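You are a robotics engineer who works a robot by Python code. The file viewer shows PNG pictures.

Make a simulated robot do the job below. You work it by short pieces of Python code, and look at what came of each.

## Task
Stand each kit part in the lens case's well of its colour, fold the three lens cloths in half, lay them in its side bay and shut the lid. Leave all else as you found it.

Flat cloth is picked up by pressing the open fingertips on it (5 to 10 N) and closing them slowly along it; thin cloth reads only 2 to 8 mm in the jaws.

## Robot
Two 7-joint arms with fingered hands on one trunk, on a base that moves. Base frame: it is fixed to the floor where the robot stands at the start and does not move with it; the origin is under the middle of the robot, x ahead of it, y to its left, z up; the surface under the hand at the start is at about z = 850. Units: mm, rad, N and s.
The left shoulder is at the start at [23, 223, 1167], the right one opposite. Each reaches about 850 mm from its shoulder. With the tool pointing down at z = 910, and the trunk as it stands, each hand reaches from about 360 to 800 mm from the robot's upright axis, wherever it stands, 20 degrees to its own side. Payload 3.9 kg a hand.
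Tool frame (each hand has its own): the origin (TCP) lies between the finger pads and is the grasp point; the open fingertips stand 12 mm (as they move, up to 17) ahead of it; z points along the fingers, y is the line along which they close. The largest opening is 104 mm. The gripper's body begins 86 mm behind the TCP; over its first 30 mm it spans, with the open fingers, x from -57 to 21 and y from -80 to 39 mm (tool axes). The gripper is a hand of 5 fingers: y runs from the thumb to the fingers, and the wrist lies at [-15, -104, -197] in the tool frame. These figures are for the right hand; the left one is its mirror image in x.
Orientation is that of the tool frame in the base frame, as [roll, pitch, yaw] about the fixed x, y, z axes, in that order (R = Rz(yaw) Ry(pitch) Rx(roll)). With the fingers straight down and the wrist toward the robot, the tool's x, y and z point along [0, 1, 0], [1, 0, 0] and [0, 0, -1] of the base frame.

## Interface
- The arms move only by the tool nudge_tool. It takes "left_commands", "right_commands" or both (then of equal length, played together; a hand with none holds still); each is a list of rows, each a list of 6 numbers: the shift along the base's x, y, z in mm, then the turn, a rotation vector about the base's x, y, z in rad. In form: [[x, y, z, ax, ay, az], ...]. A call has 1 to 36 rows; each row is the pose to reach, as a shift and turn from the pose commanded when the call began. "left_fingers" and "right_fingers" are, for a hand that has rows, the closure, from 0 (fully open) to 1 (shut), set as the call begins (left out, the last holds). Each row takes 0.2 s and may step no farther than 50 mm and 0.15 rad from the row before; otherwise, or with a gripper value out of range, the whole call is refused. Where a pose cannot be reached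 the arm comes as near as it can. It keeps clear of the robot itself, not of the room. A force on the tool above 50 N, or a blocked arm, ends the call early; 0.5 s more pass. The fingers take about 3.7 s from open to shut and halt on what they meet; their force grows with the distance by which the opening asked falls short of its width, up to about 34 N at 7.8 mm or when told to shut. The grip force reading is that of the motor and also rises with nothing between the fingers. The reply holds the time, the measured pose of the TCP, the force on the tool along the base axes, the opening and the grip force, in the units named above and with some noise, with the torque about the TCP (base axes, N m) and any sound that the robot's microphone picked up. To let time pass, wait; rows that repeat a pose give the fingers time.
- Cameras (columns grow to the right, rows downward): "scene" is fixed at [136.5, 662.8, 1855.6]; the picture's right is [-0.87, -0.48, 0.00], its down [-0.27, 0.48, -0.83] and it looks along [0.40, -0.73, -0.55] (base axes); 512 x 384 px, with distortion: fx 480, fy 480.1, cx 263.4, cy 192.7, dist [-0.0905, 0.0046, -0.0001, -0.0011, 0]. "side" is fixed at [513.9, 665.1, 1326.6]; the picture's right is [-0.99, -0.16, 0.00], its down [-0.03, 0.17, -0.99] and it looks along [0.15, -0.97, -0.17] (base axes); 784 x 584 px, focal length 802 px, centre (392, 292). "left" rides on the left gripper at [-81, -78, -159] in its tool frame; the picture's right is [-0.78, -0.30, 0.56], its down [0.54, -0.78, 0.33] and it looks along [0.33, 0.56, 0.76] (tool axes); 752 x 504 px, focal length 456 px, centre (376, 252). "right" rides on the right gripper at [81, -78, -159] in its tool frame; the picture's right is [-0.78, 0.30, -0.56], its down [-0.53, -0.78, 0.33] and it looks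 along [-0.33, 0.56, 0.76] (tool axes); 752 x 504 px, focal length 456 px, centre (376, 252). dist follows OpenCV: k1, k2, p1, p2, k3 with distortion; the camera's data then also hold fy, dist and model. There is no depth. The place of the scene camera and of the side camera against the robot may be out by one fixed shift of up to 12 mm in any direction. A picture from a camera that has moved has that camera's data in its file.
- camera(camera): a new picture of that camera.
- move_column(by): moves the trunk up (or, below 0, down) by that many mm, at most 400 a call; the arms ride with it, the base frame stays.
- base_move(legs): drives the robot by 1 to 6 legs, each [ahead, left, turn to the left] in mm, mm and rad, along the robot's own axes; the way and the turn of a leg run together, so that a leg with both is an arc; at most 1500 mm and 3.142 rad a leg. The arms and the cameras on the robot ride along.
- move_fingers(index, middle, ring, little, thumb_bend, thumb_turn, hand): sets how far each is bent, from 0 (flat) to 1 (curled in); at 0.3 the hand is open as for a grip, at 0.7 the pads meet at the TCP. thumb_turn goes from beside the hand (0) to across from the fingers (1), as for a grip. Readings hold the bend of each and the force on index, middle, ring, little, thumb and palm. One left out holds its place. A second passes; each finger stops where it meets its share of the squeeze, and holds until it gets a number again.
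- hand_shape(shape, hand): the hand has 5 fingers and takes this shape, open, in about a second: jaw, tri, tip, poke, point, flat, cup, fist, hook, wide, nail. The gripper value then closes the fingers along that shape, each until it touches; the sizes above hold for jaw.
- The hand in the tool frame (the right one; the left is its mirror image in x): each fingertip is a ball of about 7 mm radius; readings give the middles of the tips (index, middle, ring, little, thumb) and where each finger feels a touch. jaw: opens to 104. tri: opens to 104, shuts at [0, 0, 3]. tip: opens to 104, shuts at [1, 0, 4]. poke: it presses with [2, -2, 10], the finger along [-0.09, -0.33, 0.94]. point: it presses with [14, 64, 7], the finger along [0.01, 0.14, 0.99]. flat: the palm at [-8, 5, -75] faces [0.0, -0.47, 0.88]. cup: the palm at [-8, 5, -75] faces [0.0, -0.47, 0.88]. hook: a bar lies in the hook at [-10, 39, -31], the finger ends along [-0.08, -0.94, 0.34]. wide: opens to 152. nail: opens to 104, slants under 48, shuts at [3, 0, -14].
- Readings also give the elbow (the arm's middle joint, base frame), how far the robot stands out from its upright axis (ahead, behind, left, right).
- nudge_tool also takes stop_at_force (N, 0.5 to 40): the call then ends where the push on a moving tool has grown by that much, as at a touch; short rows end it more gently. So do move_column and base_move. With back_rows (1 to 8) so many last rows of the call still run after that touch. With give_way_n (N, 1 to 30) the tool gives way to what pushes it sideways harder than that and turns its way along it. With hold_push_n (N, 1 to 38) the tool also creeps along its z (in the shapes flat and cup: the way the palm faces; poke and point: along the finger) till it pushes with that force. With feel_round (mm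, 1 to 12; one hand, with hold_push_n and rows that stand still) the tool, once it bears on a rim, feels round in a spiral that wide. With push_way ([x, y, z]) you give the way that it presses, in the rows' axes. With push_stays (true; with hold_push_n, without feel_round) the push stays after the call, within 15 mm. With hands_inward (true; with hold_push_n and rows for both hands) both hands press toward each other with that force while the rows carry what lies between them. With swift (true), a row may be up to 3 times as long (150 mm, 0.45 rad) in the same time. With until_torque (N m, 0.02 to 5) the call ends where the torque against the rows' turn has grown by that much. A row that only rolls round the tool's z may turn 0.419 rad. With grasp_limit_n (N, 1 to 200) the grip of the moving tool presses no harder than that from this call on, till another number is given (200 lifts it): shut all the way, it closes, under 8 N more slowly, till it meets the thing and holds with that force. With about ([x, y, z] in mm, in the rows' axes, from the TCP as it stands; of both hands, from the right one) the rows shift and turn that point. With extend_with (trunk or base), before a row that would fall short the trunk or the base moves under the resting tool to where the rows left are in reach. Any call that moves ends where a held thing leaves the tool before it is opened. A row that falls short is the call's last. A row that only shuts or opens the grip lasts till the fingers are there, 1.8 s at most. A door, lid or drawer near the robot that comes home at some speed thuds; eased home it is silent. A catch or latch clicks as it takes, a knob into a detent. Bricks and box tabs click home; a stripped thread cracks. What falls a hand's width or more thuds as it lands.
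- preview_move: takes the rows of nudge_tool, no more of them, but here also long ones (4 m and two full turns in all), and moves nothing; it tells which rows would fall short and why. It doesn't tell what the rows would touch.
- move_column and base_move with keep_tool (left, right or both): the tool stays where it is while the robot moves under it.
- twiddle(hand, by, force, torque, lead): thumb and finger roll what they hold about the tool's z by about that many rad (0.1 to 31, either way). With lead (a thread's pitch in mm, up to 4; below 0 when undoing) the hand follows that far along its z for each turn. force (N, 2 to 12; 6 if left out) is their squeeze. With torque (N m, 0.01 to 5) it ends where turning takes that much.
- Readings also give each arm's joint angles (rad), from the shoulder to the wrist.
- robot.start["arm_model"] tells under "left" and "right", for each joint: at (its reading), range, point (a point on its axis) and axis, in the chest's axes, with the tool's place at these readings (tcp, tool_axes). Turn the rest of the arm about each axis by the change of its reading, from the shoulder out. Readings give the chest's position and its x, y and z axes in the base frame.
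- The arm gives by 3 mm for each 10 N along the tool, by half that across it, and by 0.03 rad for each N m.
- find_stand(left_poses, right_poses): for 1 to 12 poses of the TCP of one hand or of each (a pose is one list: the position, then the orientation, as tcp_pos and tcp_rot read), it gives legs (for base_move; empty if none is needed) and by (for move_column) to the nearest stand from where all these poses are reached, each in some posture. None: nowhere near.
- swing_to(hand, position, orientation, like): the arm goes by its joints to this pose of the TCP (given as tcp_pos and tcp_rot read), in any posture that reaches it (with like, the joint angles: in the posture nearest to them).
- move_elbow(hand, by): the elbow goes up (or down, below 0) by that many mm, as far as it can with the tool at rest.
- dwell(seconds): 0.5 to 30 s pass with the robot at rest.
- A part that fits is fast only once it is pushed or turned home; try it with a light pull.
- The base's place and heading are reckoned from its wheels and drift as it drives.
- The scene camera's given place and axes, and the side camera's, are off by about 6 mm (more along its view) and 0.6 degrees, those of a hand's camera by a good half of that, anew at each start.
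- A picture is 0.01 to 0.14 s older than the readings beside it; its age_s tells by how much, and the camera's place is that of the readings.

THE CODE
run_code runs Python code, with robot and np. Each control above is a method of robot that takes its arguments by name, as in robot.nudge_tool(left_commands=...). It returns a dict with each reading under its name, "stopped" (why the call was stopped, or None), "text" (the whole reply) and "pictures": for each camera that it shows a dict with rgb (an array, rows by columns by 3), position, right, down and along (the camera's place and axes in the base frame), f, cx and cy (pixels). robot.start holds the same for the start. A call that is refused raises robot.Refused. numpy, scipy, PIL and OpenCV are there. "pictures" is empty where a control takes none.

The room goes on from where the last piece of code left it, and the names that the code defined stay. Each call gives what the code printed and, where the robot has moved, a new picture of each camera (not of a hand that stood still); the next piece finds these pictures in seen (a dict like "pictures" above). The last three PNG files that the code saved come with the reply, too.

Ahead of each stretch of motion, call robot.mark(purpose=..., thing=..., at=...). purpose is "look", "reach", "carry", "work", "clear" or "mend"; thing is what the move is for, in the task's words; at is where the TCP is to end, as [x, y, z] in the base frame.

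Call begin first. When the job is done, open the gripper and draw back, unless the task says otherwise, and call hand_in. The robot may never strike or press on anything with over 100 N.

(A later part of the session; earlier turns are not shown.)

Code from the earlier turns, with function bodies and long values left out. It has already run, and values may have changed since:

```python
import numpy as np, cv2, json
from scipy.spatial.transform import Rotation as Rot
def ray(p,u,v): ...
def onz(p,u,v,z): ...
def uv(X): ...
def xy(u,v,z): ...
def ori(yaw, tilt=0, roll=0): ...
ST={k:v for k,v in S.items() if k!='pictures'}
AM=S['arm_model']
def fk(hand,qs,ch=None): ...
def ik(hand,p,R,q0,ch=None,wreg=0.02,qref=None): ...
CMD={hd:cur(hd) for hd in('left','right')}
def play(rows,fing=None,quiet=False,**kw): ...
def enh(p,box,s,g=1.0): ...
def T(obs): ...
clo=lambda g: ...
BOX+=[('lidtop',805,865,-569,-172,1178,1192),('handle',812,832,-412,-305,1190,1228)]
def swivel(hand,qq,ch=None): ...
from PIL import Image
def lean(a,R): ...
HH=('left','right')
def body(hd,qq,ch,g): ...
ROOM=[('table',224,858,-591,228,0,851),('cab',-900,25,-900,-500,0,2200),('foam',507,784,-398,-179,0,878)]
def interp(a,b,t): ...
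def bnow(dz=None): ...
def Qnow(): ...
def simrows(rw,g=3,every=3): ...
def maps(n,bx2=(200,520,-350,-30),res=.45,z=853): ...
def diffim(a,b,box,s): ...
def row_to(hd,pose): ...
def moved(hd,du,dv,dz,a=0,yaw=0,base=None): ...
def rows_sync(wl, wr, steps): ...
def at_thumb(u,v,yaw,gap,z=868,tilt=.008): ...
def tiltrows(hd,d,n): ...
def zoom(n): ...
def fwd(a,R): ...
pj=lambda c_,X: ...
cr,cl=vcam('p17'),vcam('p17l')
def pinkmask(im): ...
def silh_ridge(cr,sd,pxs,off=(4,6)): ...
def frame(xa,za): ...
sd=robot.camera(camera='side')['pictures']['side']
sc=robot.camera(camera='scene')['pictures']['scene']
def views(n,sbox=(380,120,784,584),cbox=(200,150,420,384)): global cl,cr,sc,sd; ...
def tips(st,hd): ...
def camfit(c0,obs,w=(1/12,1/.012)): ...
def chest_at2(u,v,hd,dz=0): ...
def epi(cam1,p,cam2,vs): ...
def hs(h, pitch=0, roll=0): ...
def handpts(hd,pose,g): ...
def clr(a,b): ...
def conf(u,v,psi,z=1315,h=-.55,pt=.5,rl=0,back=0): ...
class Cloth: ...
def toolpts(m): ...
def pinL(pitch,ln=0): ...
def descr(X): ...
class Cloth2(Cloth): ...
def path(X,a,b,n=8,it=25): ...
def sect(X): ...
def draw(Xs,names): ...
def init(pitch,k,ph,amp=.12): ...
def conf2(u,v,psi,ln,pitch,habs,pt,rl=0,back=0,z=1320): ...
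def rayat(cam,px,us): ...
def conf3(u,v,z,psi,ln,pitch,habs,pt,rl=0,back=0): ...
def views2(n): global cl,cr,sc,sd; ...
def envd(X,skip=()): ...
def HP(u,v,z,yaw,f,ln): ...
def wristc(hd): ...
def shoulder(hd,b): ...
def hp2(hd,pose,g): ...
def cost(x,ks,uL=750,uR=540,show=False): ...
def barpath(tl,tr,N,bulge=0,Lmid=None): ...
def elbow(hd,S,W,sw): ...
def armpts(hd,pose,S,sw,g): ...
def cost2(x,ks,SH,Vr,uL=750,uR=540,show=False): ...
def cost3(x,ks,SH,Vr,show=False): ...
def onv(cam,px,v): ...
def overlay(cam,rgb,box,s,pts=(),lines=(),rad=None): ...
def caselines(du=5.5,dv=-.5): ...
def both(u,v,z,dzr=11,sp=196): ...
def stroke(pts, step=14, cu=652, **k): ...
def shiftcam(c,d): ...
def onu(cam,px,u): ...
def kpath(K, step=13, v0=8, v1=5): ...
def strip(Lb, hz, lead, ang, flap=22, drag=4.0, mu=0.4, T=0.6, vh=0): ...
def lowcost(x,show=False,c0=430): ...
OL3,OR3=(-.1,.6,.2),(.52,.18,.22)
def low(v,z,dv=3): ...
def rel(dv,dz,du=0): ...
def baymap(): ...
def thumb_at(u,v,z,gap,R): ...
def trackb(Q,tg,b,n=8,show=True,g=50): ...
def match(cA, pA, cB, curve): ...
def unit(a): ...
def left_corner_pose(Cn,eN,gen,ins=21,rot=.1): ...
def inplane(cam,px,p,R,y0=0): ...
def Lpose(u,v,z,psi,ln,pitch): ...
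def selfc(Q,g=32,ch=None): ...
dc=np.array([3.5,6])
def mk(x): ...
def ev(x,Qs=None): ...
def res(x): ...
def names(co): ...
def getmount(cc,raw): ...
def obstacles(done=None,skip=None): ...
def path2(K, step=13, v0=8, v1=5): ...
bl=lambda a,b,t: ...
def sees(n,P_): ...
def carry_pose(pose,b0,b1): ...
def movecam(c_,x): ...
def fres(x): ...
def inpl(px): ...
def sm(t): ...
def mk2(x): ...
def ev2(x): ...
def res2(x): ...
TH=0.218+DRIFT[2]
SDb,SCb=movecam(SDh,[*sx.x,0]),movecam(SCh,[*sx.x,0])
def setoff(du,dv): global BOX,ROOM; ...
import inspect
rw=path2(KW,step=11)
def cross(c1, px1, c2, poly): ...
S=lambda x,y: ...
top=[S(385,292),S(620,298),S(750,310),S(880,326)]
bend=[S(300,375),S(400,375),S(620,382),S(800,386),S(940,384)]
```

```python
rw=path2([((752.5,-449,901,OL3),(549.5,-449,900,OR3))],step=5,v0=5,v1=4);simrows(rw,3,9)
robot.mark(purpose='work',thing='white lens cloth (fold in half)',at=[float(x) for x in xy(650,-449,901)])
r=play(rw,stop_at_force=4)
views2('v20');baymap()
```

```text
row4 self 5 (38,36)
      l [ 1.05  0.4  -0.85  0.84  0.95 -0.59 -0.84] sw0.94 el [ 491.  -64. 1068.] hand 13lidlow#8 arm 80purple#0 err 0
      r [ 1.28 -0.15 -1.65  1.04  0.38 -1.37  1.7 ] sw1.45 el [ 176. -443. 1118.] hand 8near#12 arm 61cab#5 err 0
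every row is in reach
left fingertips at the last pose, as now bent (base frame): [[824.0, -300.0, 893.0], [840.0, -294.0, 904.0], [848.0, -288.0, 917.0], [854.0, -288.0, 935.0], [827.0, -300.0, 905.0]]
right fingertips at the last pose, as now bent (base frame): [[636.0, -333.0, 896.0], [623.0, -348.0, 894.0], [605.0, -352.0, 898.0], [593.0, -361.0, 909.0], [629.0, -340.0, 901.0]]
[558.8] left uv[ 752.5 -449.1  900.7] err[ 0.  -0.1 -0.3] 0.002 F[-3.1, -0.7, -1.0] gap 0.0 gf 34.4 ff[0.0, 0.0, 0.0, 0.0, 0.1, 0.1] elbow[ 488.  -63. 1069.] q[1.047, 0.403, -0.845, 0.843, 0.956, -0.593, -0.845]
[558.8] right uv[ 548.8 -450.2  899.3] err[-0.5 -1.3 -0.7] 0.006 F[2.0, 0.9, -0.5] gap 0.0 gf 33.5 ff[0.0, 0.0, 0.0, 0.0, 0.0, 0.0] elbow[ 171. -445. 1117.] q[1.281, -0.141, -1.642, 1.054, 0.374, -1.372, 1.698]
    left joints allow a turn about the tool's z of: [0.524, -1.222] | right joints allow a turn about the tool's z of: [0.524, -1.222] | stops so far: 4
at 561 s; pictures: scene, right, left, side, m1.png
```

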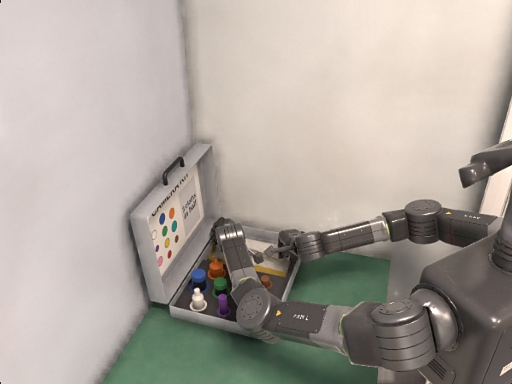

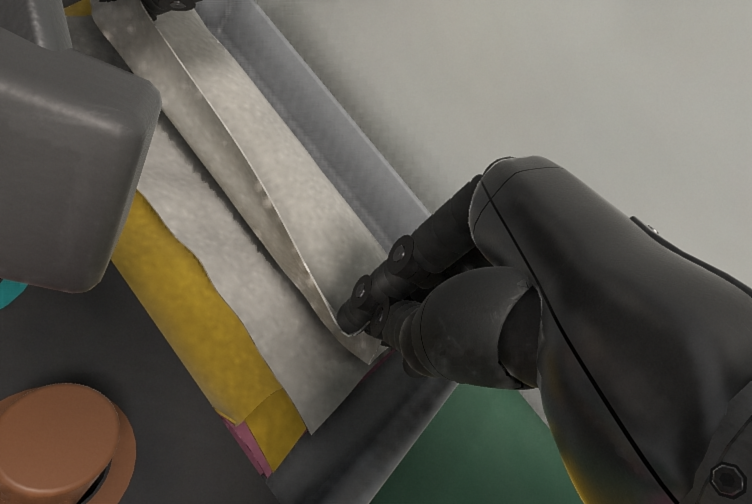

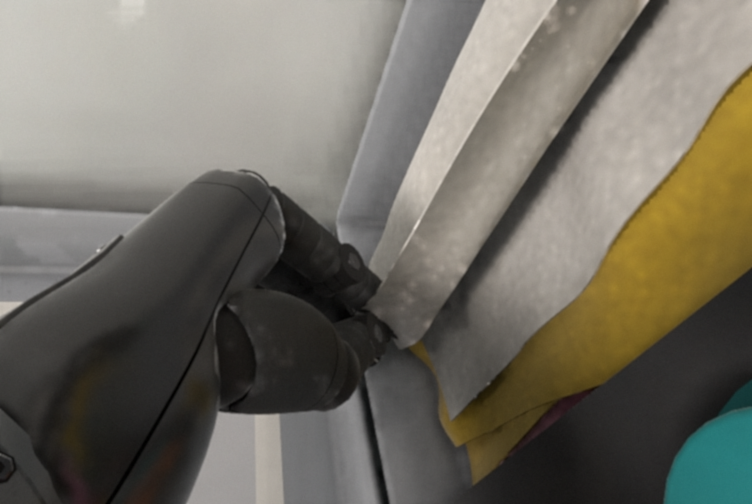

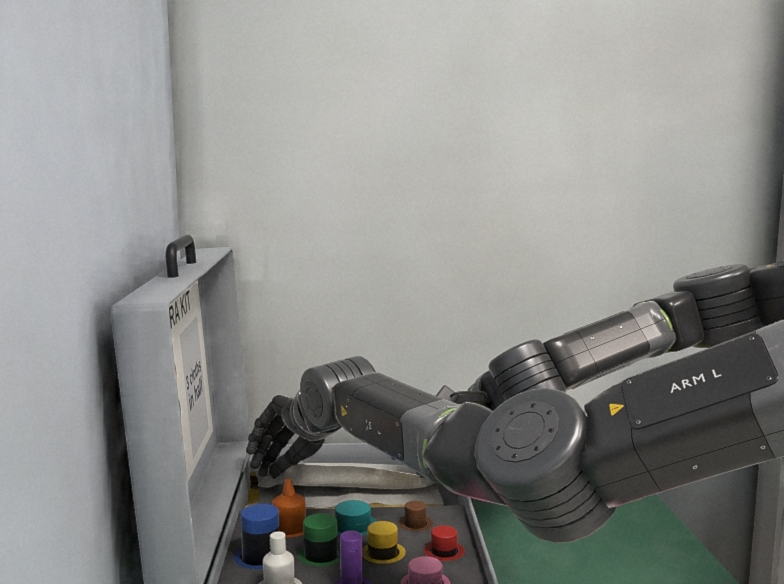

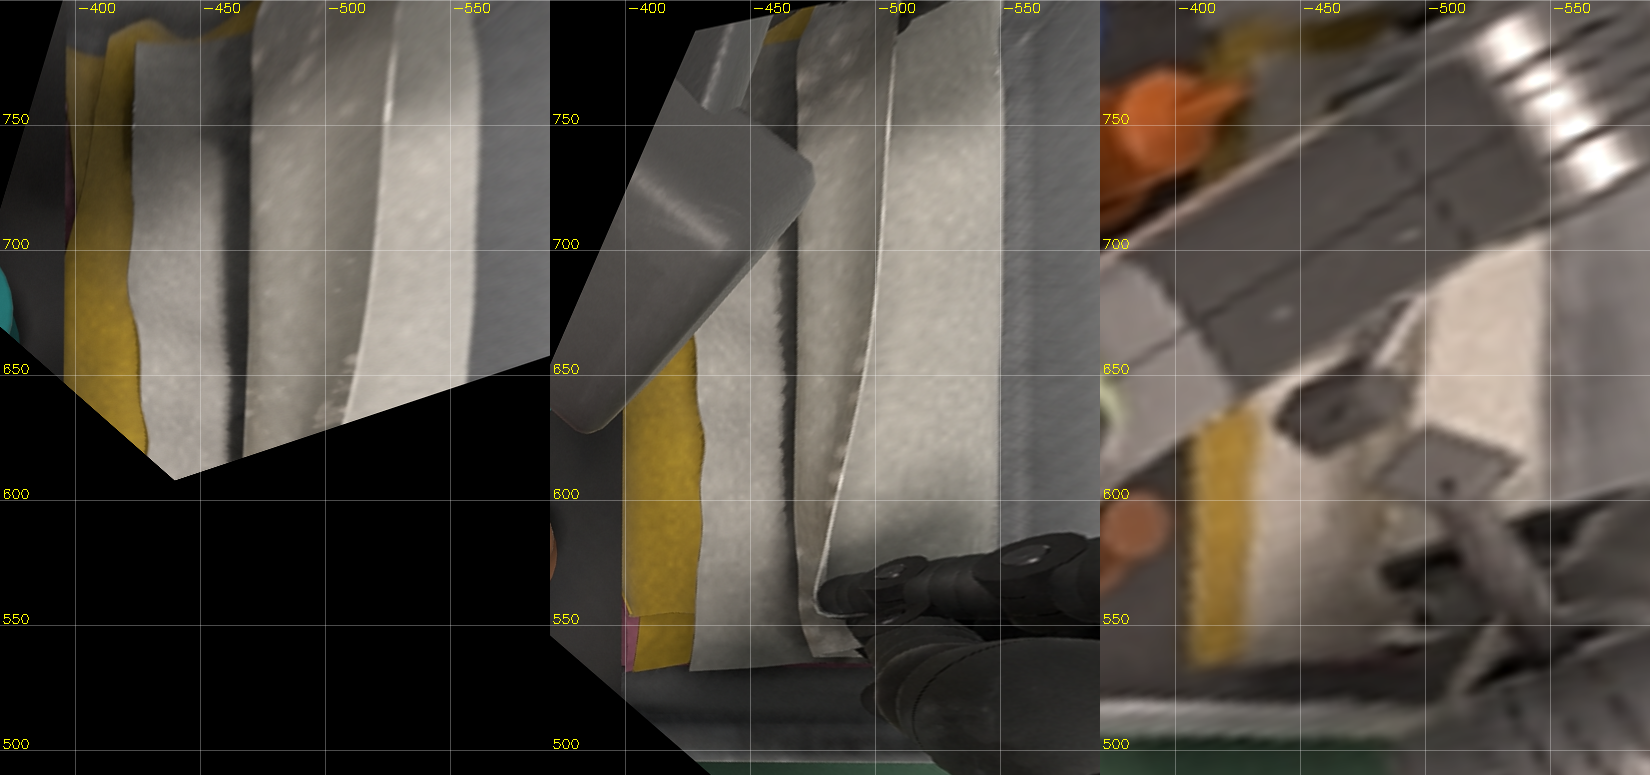

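```python
robot.mark(purpose='clear',thing='white lens cloth (let go)',at=[float(x) for x in xy(650,-449,901)])
r=play({'left':np.zeros((1,6)),'right':np.zeros((1,6))},{'left':clo(27),'right':clo(30)})
views2('v21');baymap()
print(uv(np.array(tips(ST,'left'))).round(),uv(np.array(tips(ST,'right'))).round())
```

```text
[562.1] left uv[ 752.8 -449.1  900.6] err[ 0.3  0.  -0.4] 0.004 F[-0.8, 0.0, -0.3] gap 27.0 gf 0.1 ff[0.1, 0.1, 0.0, 0.0, 0.1, 0.0] elbow[ 488.  -63. 1069.] q[1.049, 0.401, -0.845, 0.84, 0.962, -0.595, -0.85]
[562.1] right uv[ 548.3 -450.6  899.4] err[-0.9 -1.8 -0.6] 0.005 F[0.2, 0.0, 0.2] gap 30.6 gf 0.1 ff[0.1, 0.1, 0.1, 0.0, 0.0, 0.1] elbow[ 171. -446. 1117.] q[1.281, -0.141, -1.642, 1.056, 0.375, -1.374, 1.696]
    left_mean force: [-2.06, -0.34, -0.56] | right_mean force: [1.53, 0.22, 0.21] | left joints allow a turn about the tool's z of: [0.524, -1.222] | right joints allow a turn about the tool's z of: [0.524, -1.222] | stops so far: 4
[[ 748. -470.  897.]
 [ 762. -471.  907.]
 [ 773. -469.  919.]
 [ 778. -470.  938.]
 [ 756. -428.  895.]] [[ 565. -466.  902.]
 [ 551. -475.  901.]
 [ 536. -483.  904.]
 [ 521. -491.  916.]
 [ 536. -432.  890.]]
at 562 s; pictures: scene, right, left, side, m1.png
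```

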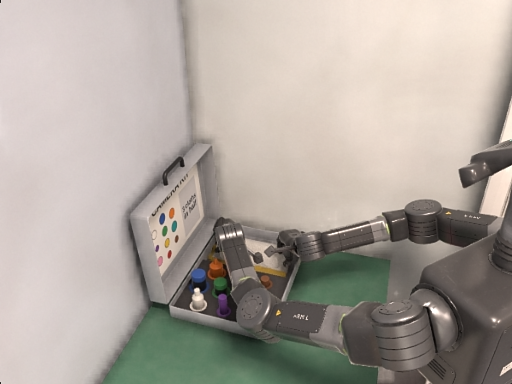

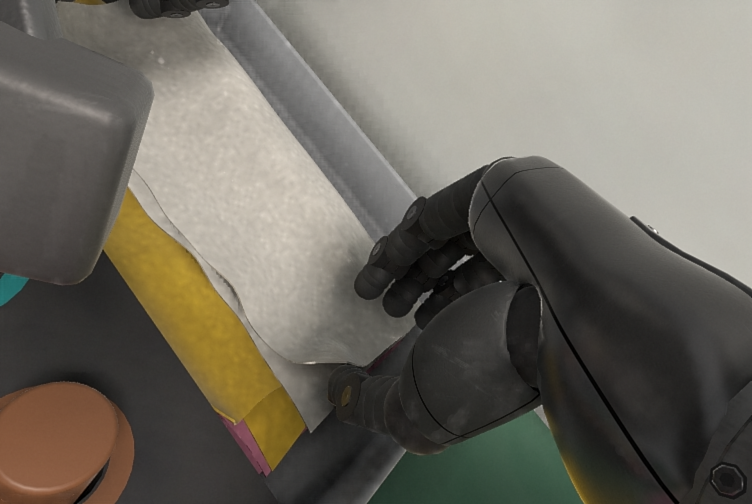

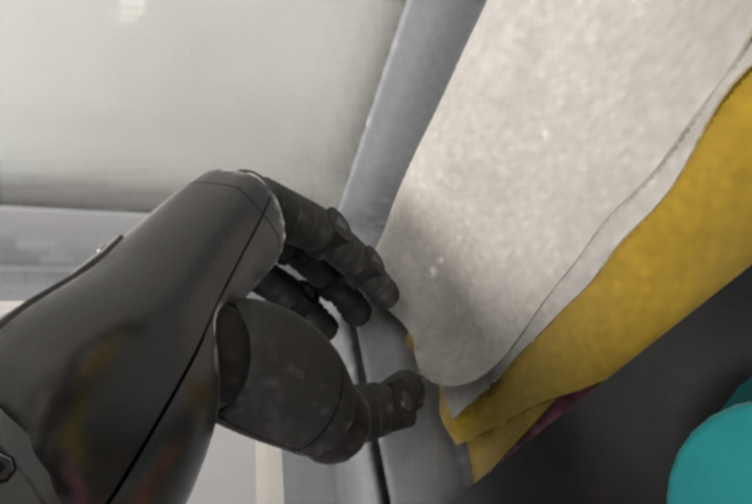

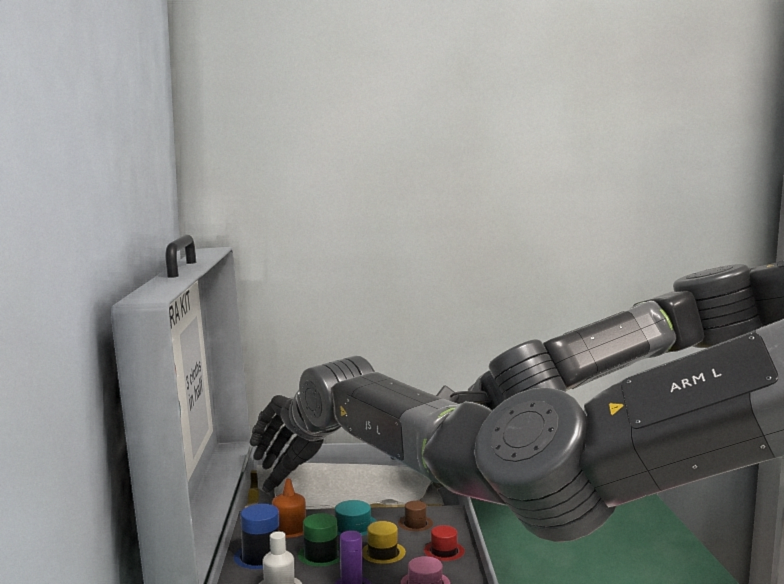

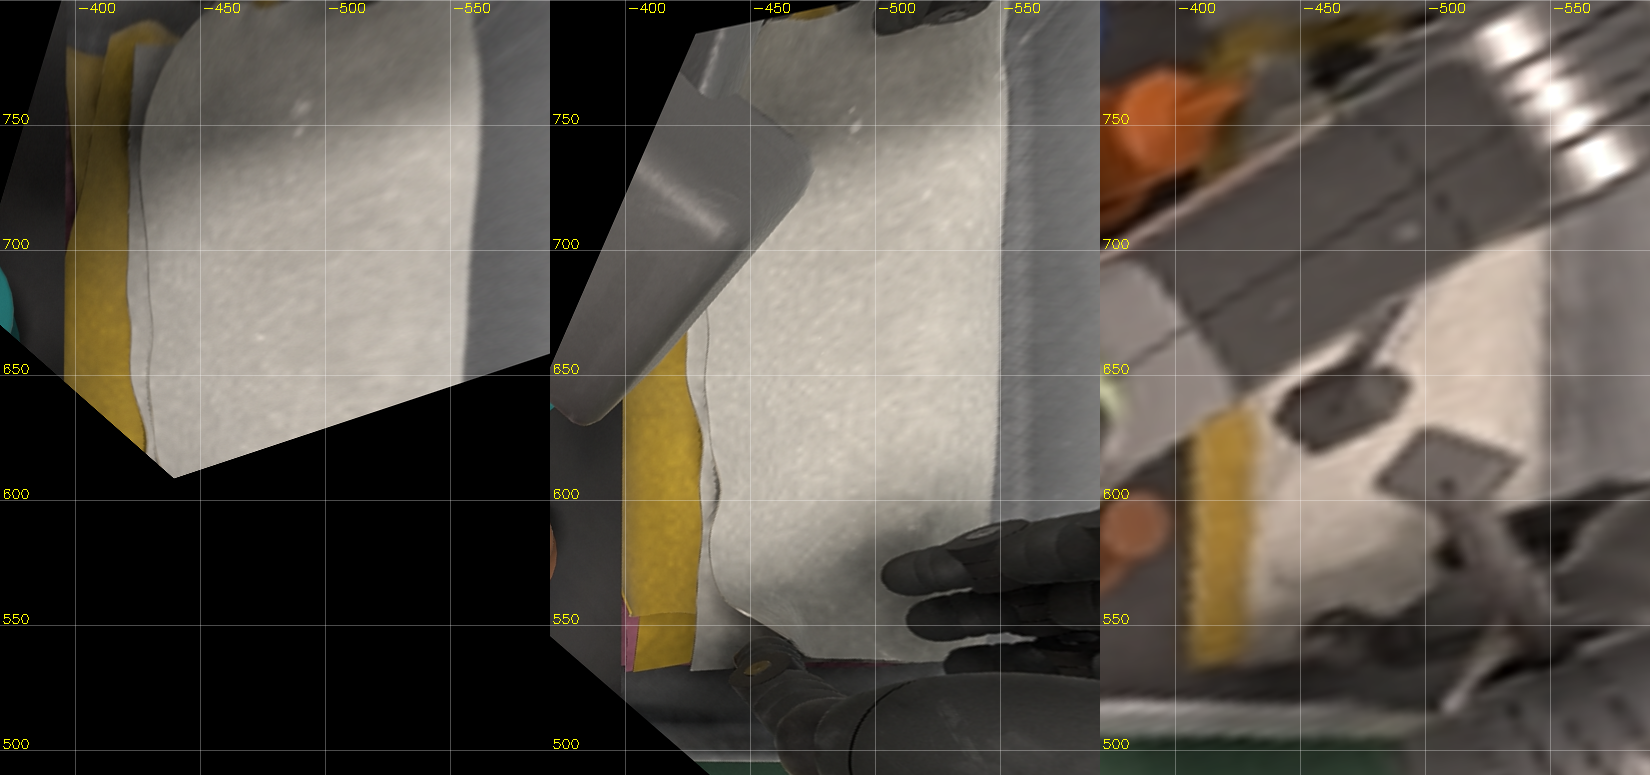

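```python
Image.fromarray(enh(cr,(220,280,440,460),5,.7)).save('a.png');Image.fromarray(enh(cl,(350,260,570,460),5,.7)).save('b.png')
Image.fromarray(np.vstack([enh(sd,(230,440,470,530),5,.8),enh(cr,(0,0,240,90),5,.8)])).save('c.png')
```

```text
at 562 s; pictures: a.png, b.png, c.png
```

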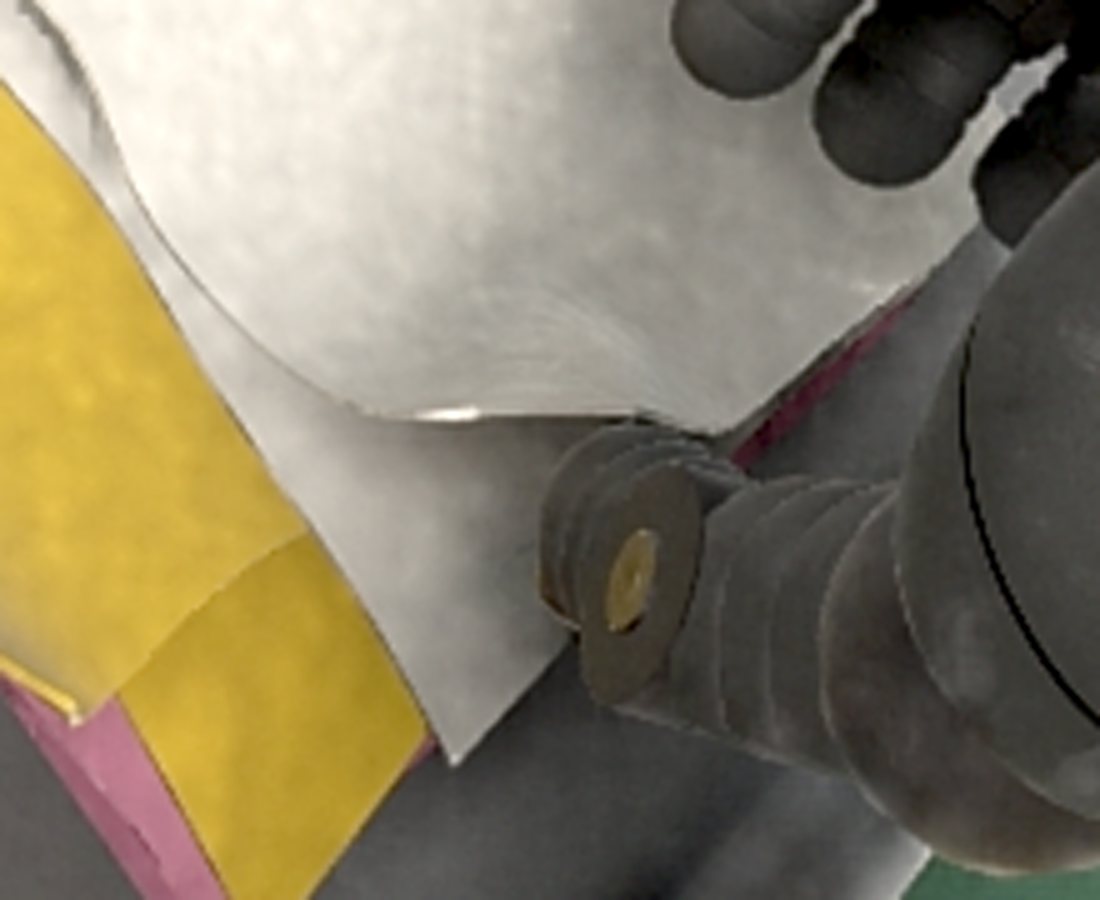

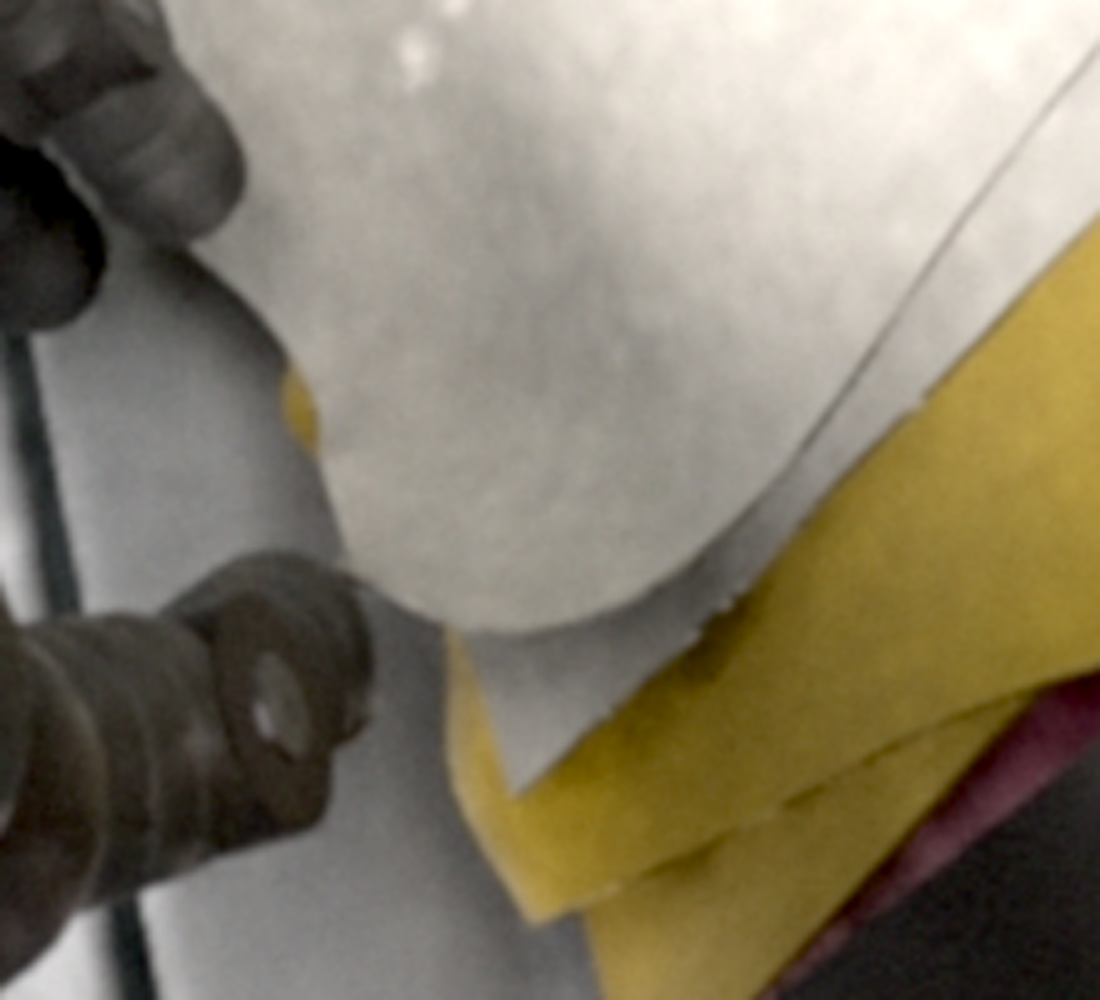

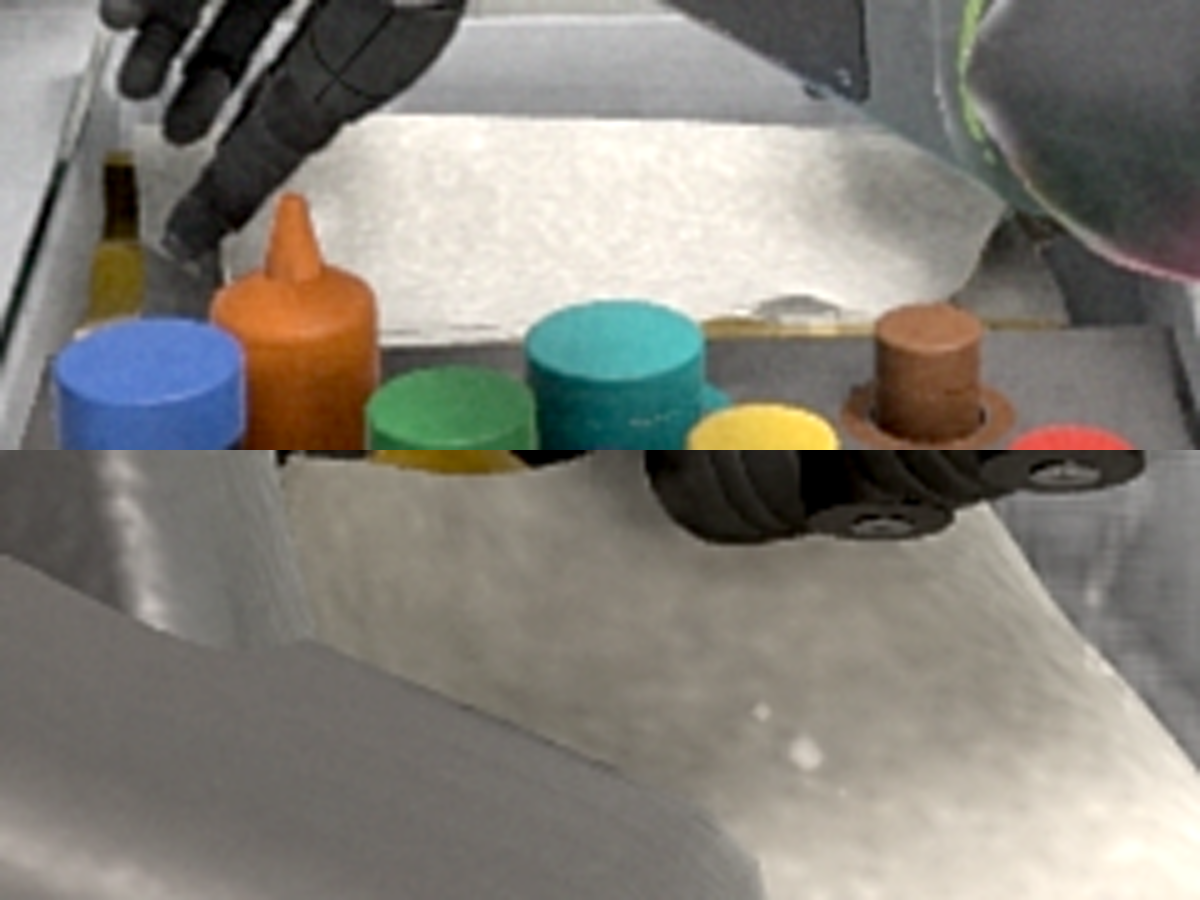

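```python
print(BOX);print(ROOM)
Image.fromarray(enh(sd,(100,220,260,330),7,.8)).save('a.png');Image.fromarray(enh(sc,(120,135,230,225),10,.8)).save('b.png')
```

```text
[('near', np.float64(507.5), np.float64(511.5), np.float64(-565.7), np.float64(-171.70000000000005), 0, 897), ('left', np.float64(507.5), np.float64(791.5), np.float64(-175.70000000000005), np.float64(-171.70000000000005), 0, 897), ('far', np.float64(786.5), np.float64(794.5), np.float64(-565.7), np.float64(-171.70000000000005), 0, 897), ('right', np.float64(507.5), np.float64(791.5), np.float64(-565.7), np.float64(-561.7), 0, 897), ('rwall', np.float64(4.5000000000000115), np.float64(1003.5), np.float64(-696.7), np.float64(-594.7), 0, 2000), ('wall', np.float64(876.5), np.float64(1003.5), np.float64(-696.7), np.float64(703.3), 0, 2000), ('lidlow', np.float64(790.5), np.float64(849.5), np.float64(-565.7), np.float64(-169.70000000000005), 0, 905), ('lidleft', np.float64(789.05), np.float64(844.05), np.float64(-174.70000000000005), np.float64(-168.70000000000005), 900, 930), ('lidright', np.float64(789.05), np.float64(844.05), np.float64(-565.7), np.float64(-559.7), 900, 930), ('lidback', np.float64(835.05), np.float64(844.05), np.float64(-565.7), np.float64(-169.70000000000005), 900, 930), ('lidleft', np.float64(791.75), np.float64(846.75), np.float64(-174.70000000000005), np.float64(-168.70000000000005), 930, 960), ('lidright', np.float64(791.75), np.float64(846.75), np.float64(-565.7), np.float64(-559.7), 930, 960), ('lidback', np.float64(837.75), np.float64(846.75), np.float64(-565.7), np.float64(-169.70000000000005), 930, 960), ('lidleft', np.float64(794.45), np.float64(849.45), np.float64(-174.70000000000005), np.float64(-168.70000000000005), 960, 990), ('lidright', np.float64(794.45), np.float64(849.45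), np.float64(-565.7), np.float64(-559.7), 960, 990), ('lidback', np.float64(840.45), np.float64(849.45), np.float64(-565.7), np.float64(-169.70000000000005), 960, 990), ('lidleft', np.float64(797.15), np.float64(852.15), np.float64(-174.70000000000005), np.float64(-168.70000000000005), 990, 1020), ('lidright', np.float64(797.15), np.float64(852.15), np.float64(-565.7), np.float64(-559.7), 990, 1020), ('lidback', np.float64(843.15), np.float64(852.15), np.float64(-565.7), np.float64(-169.70000000000005), 990, 1020), ('lidleft', np.float64(799.85), np.float64(854.85), np.float64(-174.70000000000005), np.float64(-168.70000000000005), 1020, 1050), ('lidright', np.float64(799.85), np.float64(854.85), np.float64(-565.7), np.float64(-559.7), 1020, 1050), ('lidback', np.float64(845.85), np.float64(854.85), np.float64(-565.7), np.float64(-169.70000000000005), 1020, 1050), ('lidleft', np.float64(802.55), np.float64(857.55), np.float64(-174.70000000000005), np.float64(-168.70000000000005), 1050, 1080), ('lidright', np.float64(802.55), np.float64(857.55), np.float64(-565.7), np.float64(-559.7), 1050, 1080), ('lidback', np.float64(848.55), np.float64(857.55), np.float64(-565.7), np.float64(-169.70000000000005), 1050, 1080), ('lidleft', np.float64(805.25), np.float64(860.25), np.float64(-174.70000000000005), np.float64(-168.70000000000005), 1080, 1110), ('lidright', np.float64(805.25), np.float64(860.25), np.float64(-565.7), np.float64(-559.7), 1080, 1110), ('lidback', np.float64(851.25), np.float64(860.25), np.float64(-565.7), np.float64(-169.70000000000005), 1080, 1110), ('lidleft', np.float64(807.95), np.float64(862.95), np.float64(-174.70000000000005), np.float64(-168.70000000000005), 1110, 1140), ('lidright', np.float64(807.95), np.float64(862.95), np.float64(-565.7), np.float64(-559.7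), 1110, 1140), ('lidback', np.float64(853.95), np.float64(862.95), np.float64(-565.7), np.float64(-169.70000000000005), 1110, 1140), ('lidleft', np.float64(810.65), np.float64(865.65), np.float64(-174.70000000000005), np.float64(-168.70000000000005), 1140, 1170), ('lidright', np.float64(810.65), np.float64(865.65), np.float64(-565.7), np.float64(-559.7), 1140, 1170), ('lidback', np.float64(856.65), np.float64(865.65), np.float64(-565.7), np.float64(-169.70000000000005), 1140, 1170), ('lidleft', np.float64(813.35), np.float64(868.35), np.float64(-174.70000000000005), np.float64(-168.70000000000005), 1170, 1200), ('lidright', np.float64(813.35), np.float64(868.35), np.float64(-565.7), np.float64(-559.7), 1170, 1200), ('lidback', np.float64(859.35), np.float64(868.35), np.float64(-565.7), np.float64(-169.70000000000005), 1170, 1200), ('lidtop', np.float64(809.5), np.float64(869.5), np.float64(-565.7), np.float64(-168.70000000000005), 1178, 1192), ('handle', np.float64(816.5), np.float64(836.5), np.float64(-408.70000000000005), np.float64(-301.70000000000005), 1190, 1228)]
[('table', np.float64(228.5), np.float64(862.5), np.float64(-587.7), np.float64(231.29999999999995), 0, 851), ('cab', np.float64(-895.5), np.float64(29.50000000000001), np.float64(-896.7), np.float64(-496.70000000000005), 0, 2200), ('foam', np.float64(511.5), np.float64(788.5), np.float64(-394.70000000000005), np.float64(-175.70000000000005), 0, 878)]
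at 562 s; pictures: a.png, b.png
```

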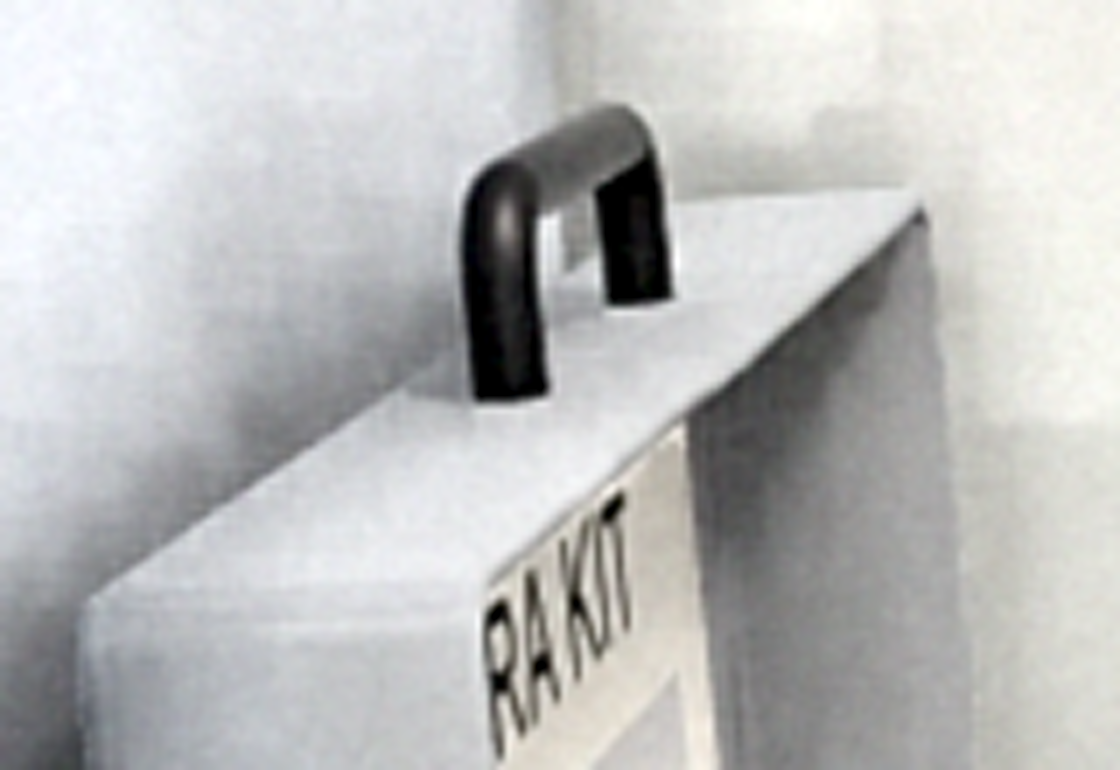

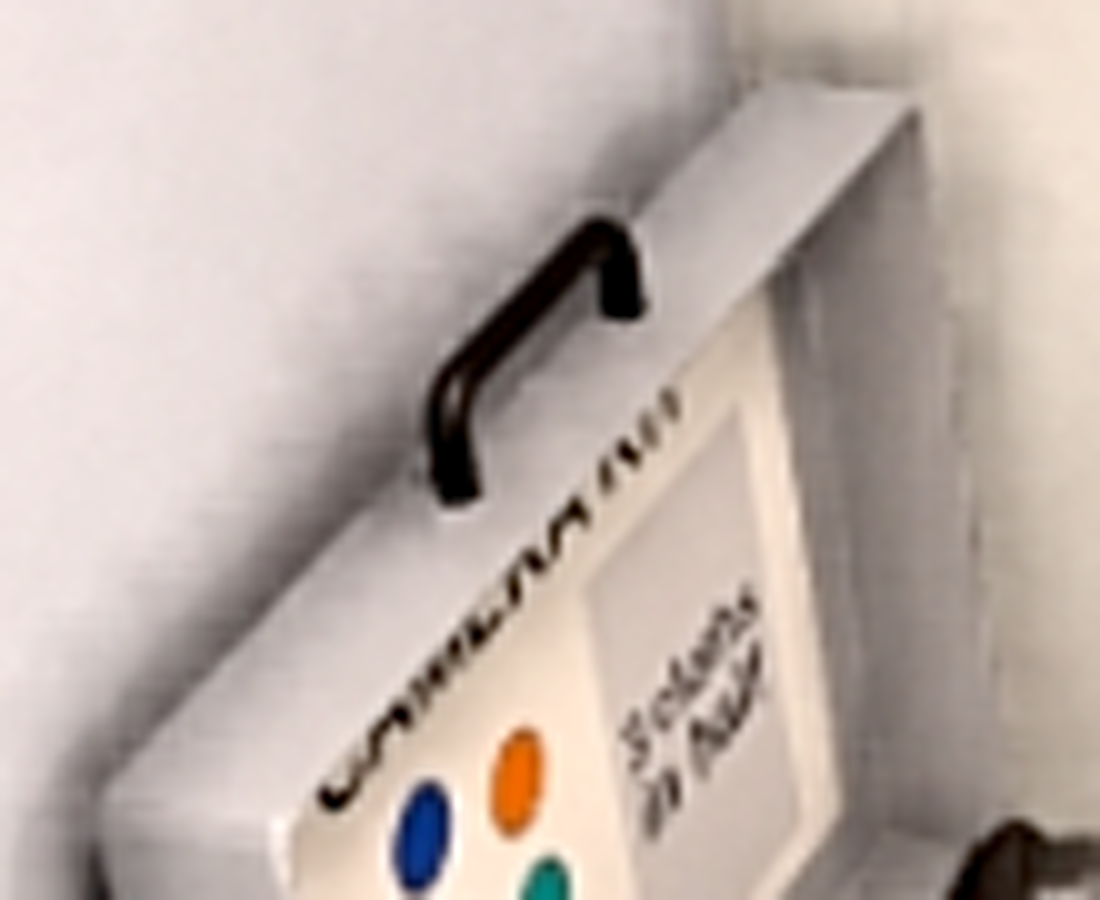

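```python
Sd=lambda x,y:(100+(x+.5)/7-.5,220+(y+.5)/7-.5);Sc=lambda x,y:(120+(x+.5)/10-.5,135+(y+.5)/10-.5)
P={'postL foot':((511,398),(457,495)),'postR foot':((640,299),(623,312)),'barL':((502,195),(450,392)),'barR':((622,135),(607,235)),
   'rimL':((482,595),(285,822)),'rimR':((922,198),(917,98)),'backL':((85,606),(103,795))}
for k,(a,b) in P.items(): print(k,T([(SDb,*Sd(*a)),(SCb,*Sc(*b))]))
print('dia',75/7/802*np.linalg.norm(np.array(SDb['position'])-xy(830,-320,1200)))
print(uv(np.array(SDb['position'])),uv(np.array(SCb['position'])))
print(bnow(),[uv(fk(h,Qnow()[h])[2][1]).round() for h in HH],[np.array(AM[h]['range']).round(2).tolist() for h in HH])
```

```text
postL foot (array([ 839.9, -321.2, 1185.9]), [2.1, 2.1])
postR foot (array([ 838.9, -420.5, 1186.6]), [2.0, 2.0])
barL (array([ 839.6, -323.5, 1216.6]), [1.5, 1.5])
barR (array([ 838.6, -414.6, 1214.8]), [1.1, 1.1])
rimL (array([ 814.4, -180.2, 1183.2]), [2.3, 2.3])
rimR (array([ 811.5, -567.5, 1184.5]), [1.6, 1.6])
backL (array([ 863.7, -178.8, 1182.5]), [1.6, 1.6])
dia 11.83754614857002
[ 650.577  538.831 1323.912] [ 275.591  620.924 1855.6  ]
(np.float64(47.035541832907036), np.float64(-107.95548992286058), np.float64(-0.7644235991508879), 48.299999999999955) [array([ 217.,   41., 1215.]), array([ -92., -281., 1216.])] [[[-1.15, 2.97], [-0.4, 2.57], [-2.57, 2.57], [0.03, 2.51], [-2.86, 2.86], [-2.01, 2.01], [-3.0, 3.0]], [[-1.15, 2.97], [-0.4, 2.57], [-2.57, 2.57], [0.03, 2.51], [-2.86, 2.86], [-2.01, 2.01], [-3.0, 3.0]]]
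at 562 s; pictures: none, as the robot has not moved
```

```python
HG=np.array([790.,898.]);BAR=np.array([839.,1216.]);THC=np.radians(94.6)
def lidrot(p,th):
    d=np.array(p,float)-HG;c,s=np.cos(th),np.sin(th);return HG+np.array([c*d[0]-s*d[1],s*d[0]+c*d[1]])
def LP(th,f,a,vg,dep=0,yaw=0):
    b=lidrot(BAR,th);R=fwd(f,Rot.from_euler('z',yaw).as_matrix()@lean(a,ori(TH)));return (xy(b[0],vg,b[1])+R[:,2]*dep,R)
def lidclear(X,th,handle=False):
    # distance of spheres to the lid (solid box) at angle th from open
    Xu=uv(X[:,:3]);a=THC-th;d=Xu[:,[0,2]]-HG;c,s=np.cos(a),np.sin(a)
    p=np.c_[c*d[:,0]-s*d[:,1],Xu[:,1],s*d[:,0]+c*d[:,1]]
    out=[]
    for lo,hi in [((-287,-568,0),(0,-175,52))]+([((-328,-427,17),(-287,-314,30))] if handle else []):
        e=np.maximum(np.array(lo)-p,p-np.array(hi));out.append(np.linalg.norm(np.maximum(e,0),axis=1)+np.minimum(e.max(1),0)-X[:,3])
    out=np.min(out,0);return out.min(),out.argmin()
print(lidrot(BAR,THC))
Q0=Qnow()
for a in (0.2,.45,.7):
  for f0,f1 in ((.3,.9),(.5,1.05)):
    q=Q0['left'];st=CMD['left'];E=0
    for tg in [HP(745,-410,985,-.15,.45,.3),(xy(700,-330,1150),LP(0,f0,a,-345)[1]),LP(0,f0,a,-345,-70),LP(0,f0,a,-345)]:
        for t in np.arange(1,7)/6: q,e1,e2=ik('left',*interp(st,tg,t),q);E=max(E,e1+100*e2)
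        st=tg
    print('a',a,'f',f0,f1,'approach err',round(E))
    for i,t in enumerate(np.linspace(0,1,17)):
        q,e1,e2=ik('left',*LP(t*THC,f0+(f1-f0)*t,a,-345),q)
        if i%4==0:
            X,nh=body('left',q,None,12);print('   ',q.round(2),'sw%.2f'%swivel('left',q),uv(X[nh+4,:3]).round(),'lid %.0f#%d'%lidclear(X,t*THC),'zmin %.0f'%(X[:,2]-X[:,3]).min(),'vmin %.0f'%(uv(X[:,:3])[:,1]-X[:,3]).min(),round(e1+100*e2))
```

```text
[469.095 921.339]
a 0.2 f 0.3 0.9 approach err 0
    [ 1.49  0.32 -0.42  0.83  0.03 -1.39  0.76] sw0.46 [ 509. -107. 1201.] lid 18#16 zmin 1126 vmin -425 0
    [ 1.2   0.35 -0.49  1.58 -0.09 -1.77  0.9 ] sw0.60 [ 501.  -87. 1113.] lid 21#16 zmin 1038 vmin -425 0
    [ 0.98  0.32 -0.71  1.98 -0.35 -1.97  1.05] sw0.74 [ 473.  -77. 1048.] lid 18#4 zmin 973 vmin -425 0
    [ 0.75  0.3  -1.04  2.07 -0.72 -2.    1.25] sw0.80 [432. -52. 985.] lid 15#4 zmin 910 vmin -425 0
    [ 0.56  0.29 -1.29  1.81 -0.99 -1.92  1.59] sw0.79 [392. -21. 944.] lid 13#4 zmin 869 vmin -425 0
a 0.2 f 0.5 1.05 approach err 0
    [ 1.32  0.3  -0.32  1.06 -0.18 -1.32  0.75] sw0.39 [ 502. -106. 1149.] lid 16#16 zmin 1074 vmin -425 0
    [ 1.06  0.28 -0.42  1.68 -0.34 -1.64  0.82] sw0.51 [ 479.  -94. 1071.] lid 19#16 zmin 996 vmin -425 0
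    [ 0.83  0.25 -0.66  2.01 -0.64 -1.79  0.93] sw0.61 [ 439.  -78. 1005.] lid 20#4 zmin 930 vmin -425 0
    [ 0.59  0.25 -0.98  2.03 -1.01 -1.81  1.17] sw0.65 [393. -38. 950.] lid 17#4 zmin 875 vmin -425 0
    [ 0.42  0.25 -1.19  1.72 -1.26 -1.78  1.57] sw0.64 [356.  -7. 921.] lid 14#4 zmin 846 vmin -425 0
a 0.45 f 0.3 0.9 approach err 0
    [ 1.35  0.39 -0.29  1.03  0.16 -1.31  0.8 ] sw0.38 [ 516.  -81. 1161.] lid 18#16 zmin 1086 vmin -379 0
    [ 1.07  0.4  -0.35  1.71  0.01 -1.61  0.98] sw0.52 [ 498.  -61. 1081.] lid 16#8 zmin 1006 vmin -379 0
    [ 0.83  0.37 -0.57  2.12 -0.28 -1.75  1.13] sw0.64 [ 462.  -43. 1014.] lid 12#8 zmin 939 vmin -379 0
    [ 0.56  0.38 -0.91  2.2  -0.73 -1.7   1.35] sw0.70 [413.  -1. 955.] lid 10#8 zmin 880 vmin -379 0
    [ 0.38  0.39 -1.16  1.91 -1.11 -1.6   1.73] sw0.69 [376.  38. 928.] lid 9#8 zmin 853 vmin -379 0
a 0.45 f 0.5 1.05 approach err 0
    [ 1.2   0.34 -0.18  1.2  -0.02 -1.2   0.75] sw0.30 [ 503.  -85. 1117.] lid 16#16 zmin 1042 vmin -379 0
    [ 0.94  0.3  -0.27  1.79 -0.2  -1.46  0.85] sw0.40 [ 470.  -73. 1041.] lid 19#8 zmin 966 vmin -379 0
    [ 0.66  0.26 -0.49  2.14 -0.54 -1.54  0.98] sw0.48 [417. -48. 971.] lid 15#8 zmin 896 vmin -379 0
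    [ 0.37  0.28 -0.8   2.16 -1.   -1.45  1.26] sw0.49 [358.  12. 920.] lid 11#8 zmin 845 vmin -379 0
    [ 0.22  0.31 -1.    1.82 -1.39 -1.42  1.72] sw0.49 [329.  51. 906.] lid 9#8 zmin 831 vmin -379 0
a 0.7 f 0.3 0.9 approach err 0
    [ 1.22  0.43 -0.17  1.15  0.31 -1.18  0.83] sw0.31 [ 516.  -60. 1127.] lid 15#8 zmin 1052 vmin -360 0
    [ 0.93  0.42 -0.21  1.8   0.13 -1.41  1.03] sw0.42 [ 487.  -39. 1047.] lid 10#8 zmin 972 vmin -360 0
    [ 0.64  0.37 -0.38  2.2  -0.21 -1.46  1.17] sw0.51 [434. -12. 975.] lid 7#8 zmin 900 vmin -360 0
    [ 0.29  0.36 -0.66  2.26 -0.75 -1.28  1.4 ] sw0.50 [360.  49. 920.] lid 5#8 zmin 845 vmin -360 0
    [ 0.1   0.39 -0.85  1.95 -1.29 -1.13  1.89] sw0.48 [321.  95. 908.] lid 4#8 zmin 833 vmin -360 0
a 0.7 f 0.5 1.05 approach err 0
    [ 1.1   0.37 -0.06  1.27  0.17 -1.04  0.72] sw0.22 [ 500.  -68. 1089.] lid 16#16 zmin 1014 vmin -360 0
    [ 0.82  0.3  -0.11  1.86 -0.04 -1.24  0.85] sw0.29 [ 455.  -56. 1011.] lid 13#8 zmin 936 vmin -360 0
    [ 0.49  0.21 -0.28  2.21 -0.39 -1.22  0.96] sw0.31 [378. -26. 937.] lid 9#8 zmin 862 vmin -360 0
    [ 0.09  0.17 -0.49  2.22 -0.96 -0.93  1.27] sw0.21 [277.  45. 892.] lid 6#8 zmin 817 vmin -360 0
    [-0.05  0.25 -0.66  1.87 -1.63 -0.9   1.96] sw0.23 [258.  94. 893.] lid 4#8 zmin 818 vmin -360 0
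at 562 s; pictures: none, as the robot has not moved
```

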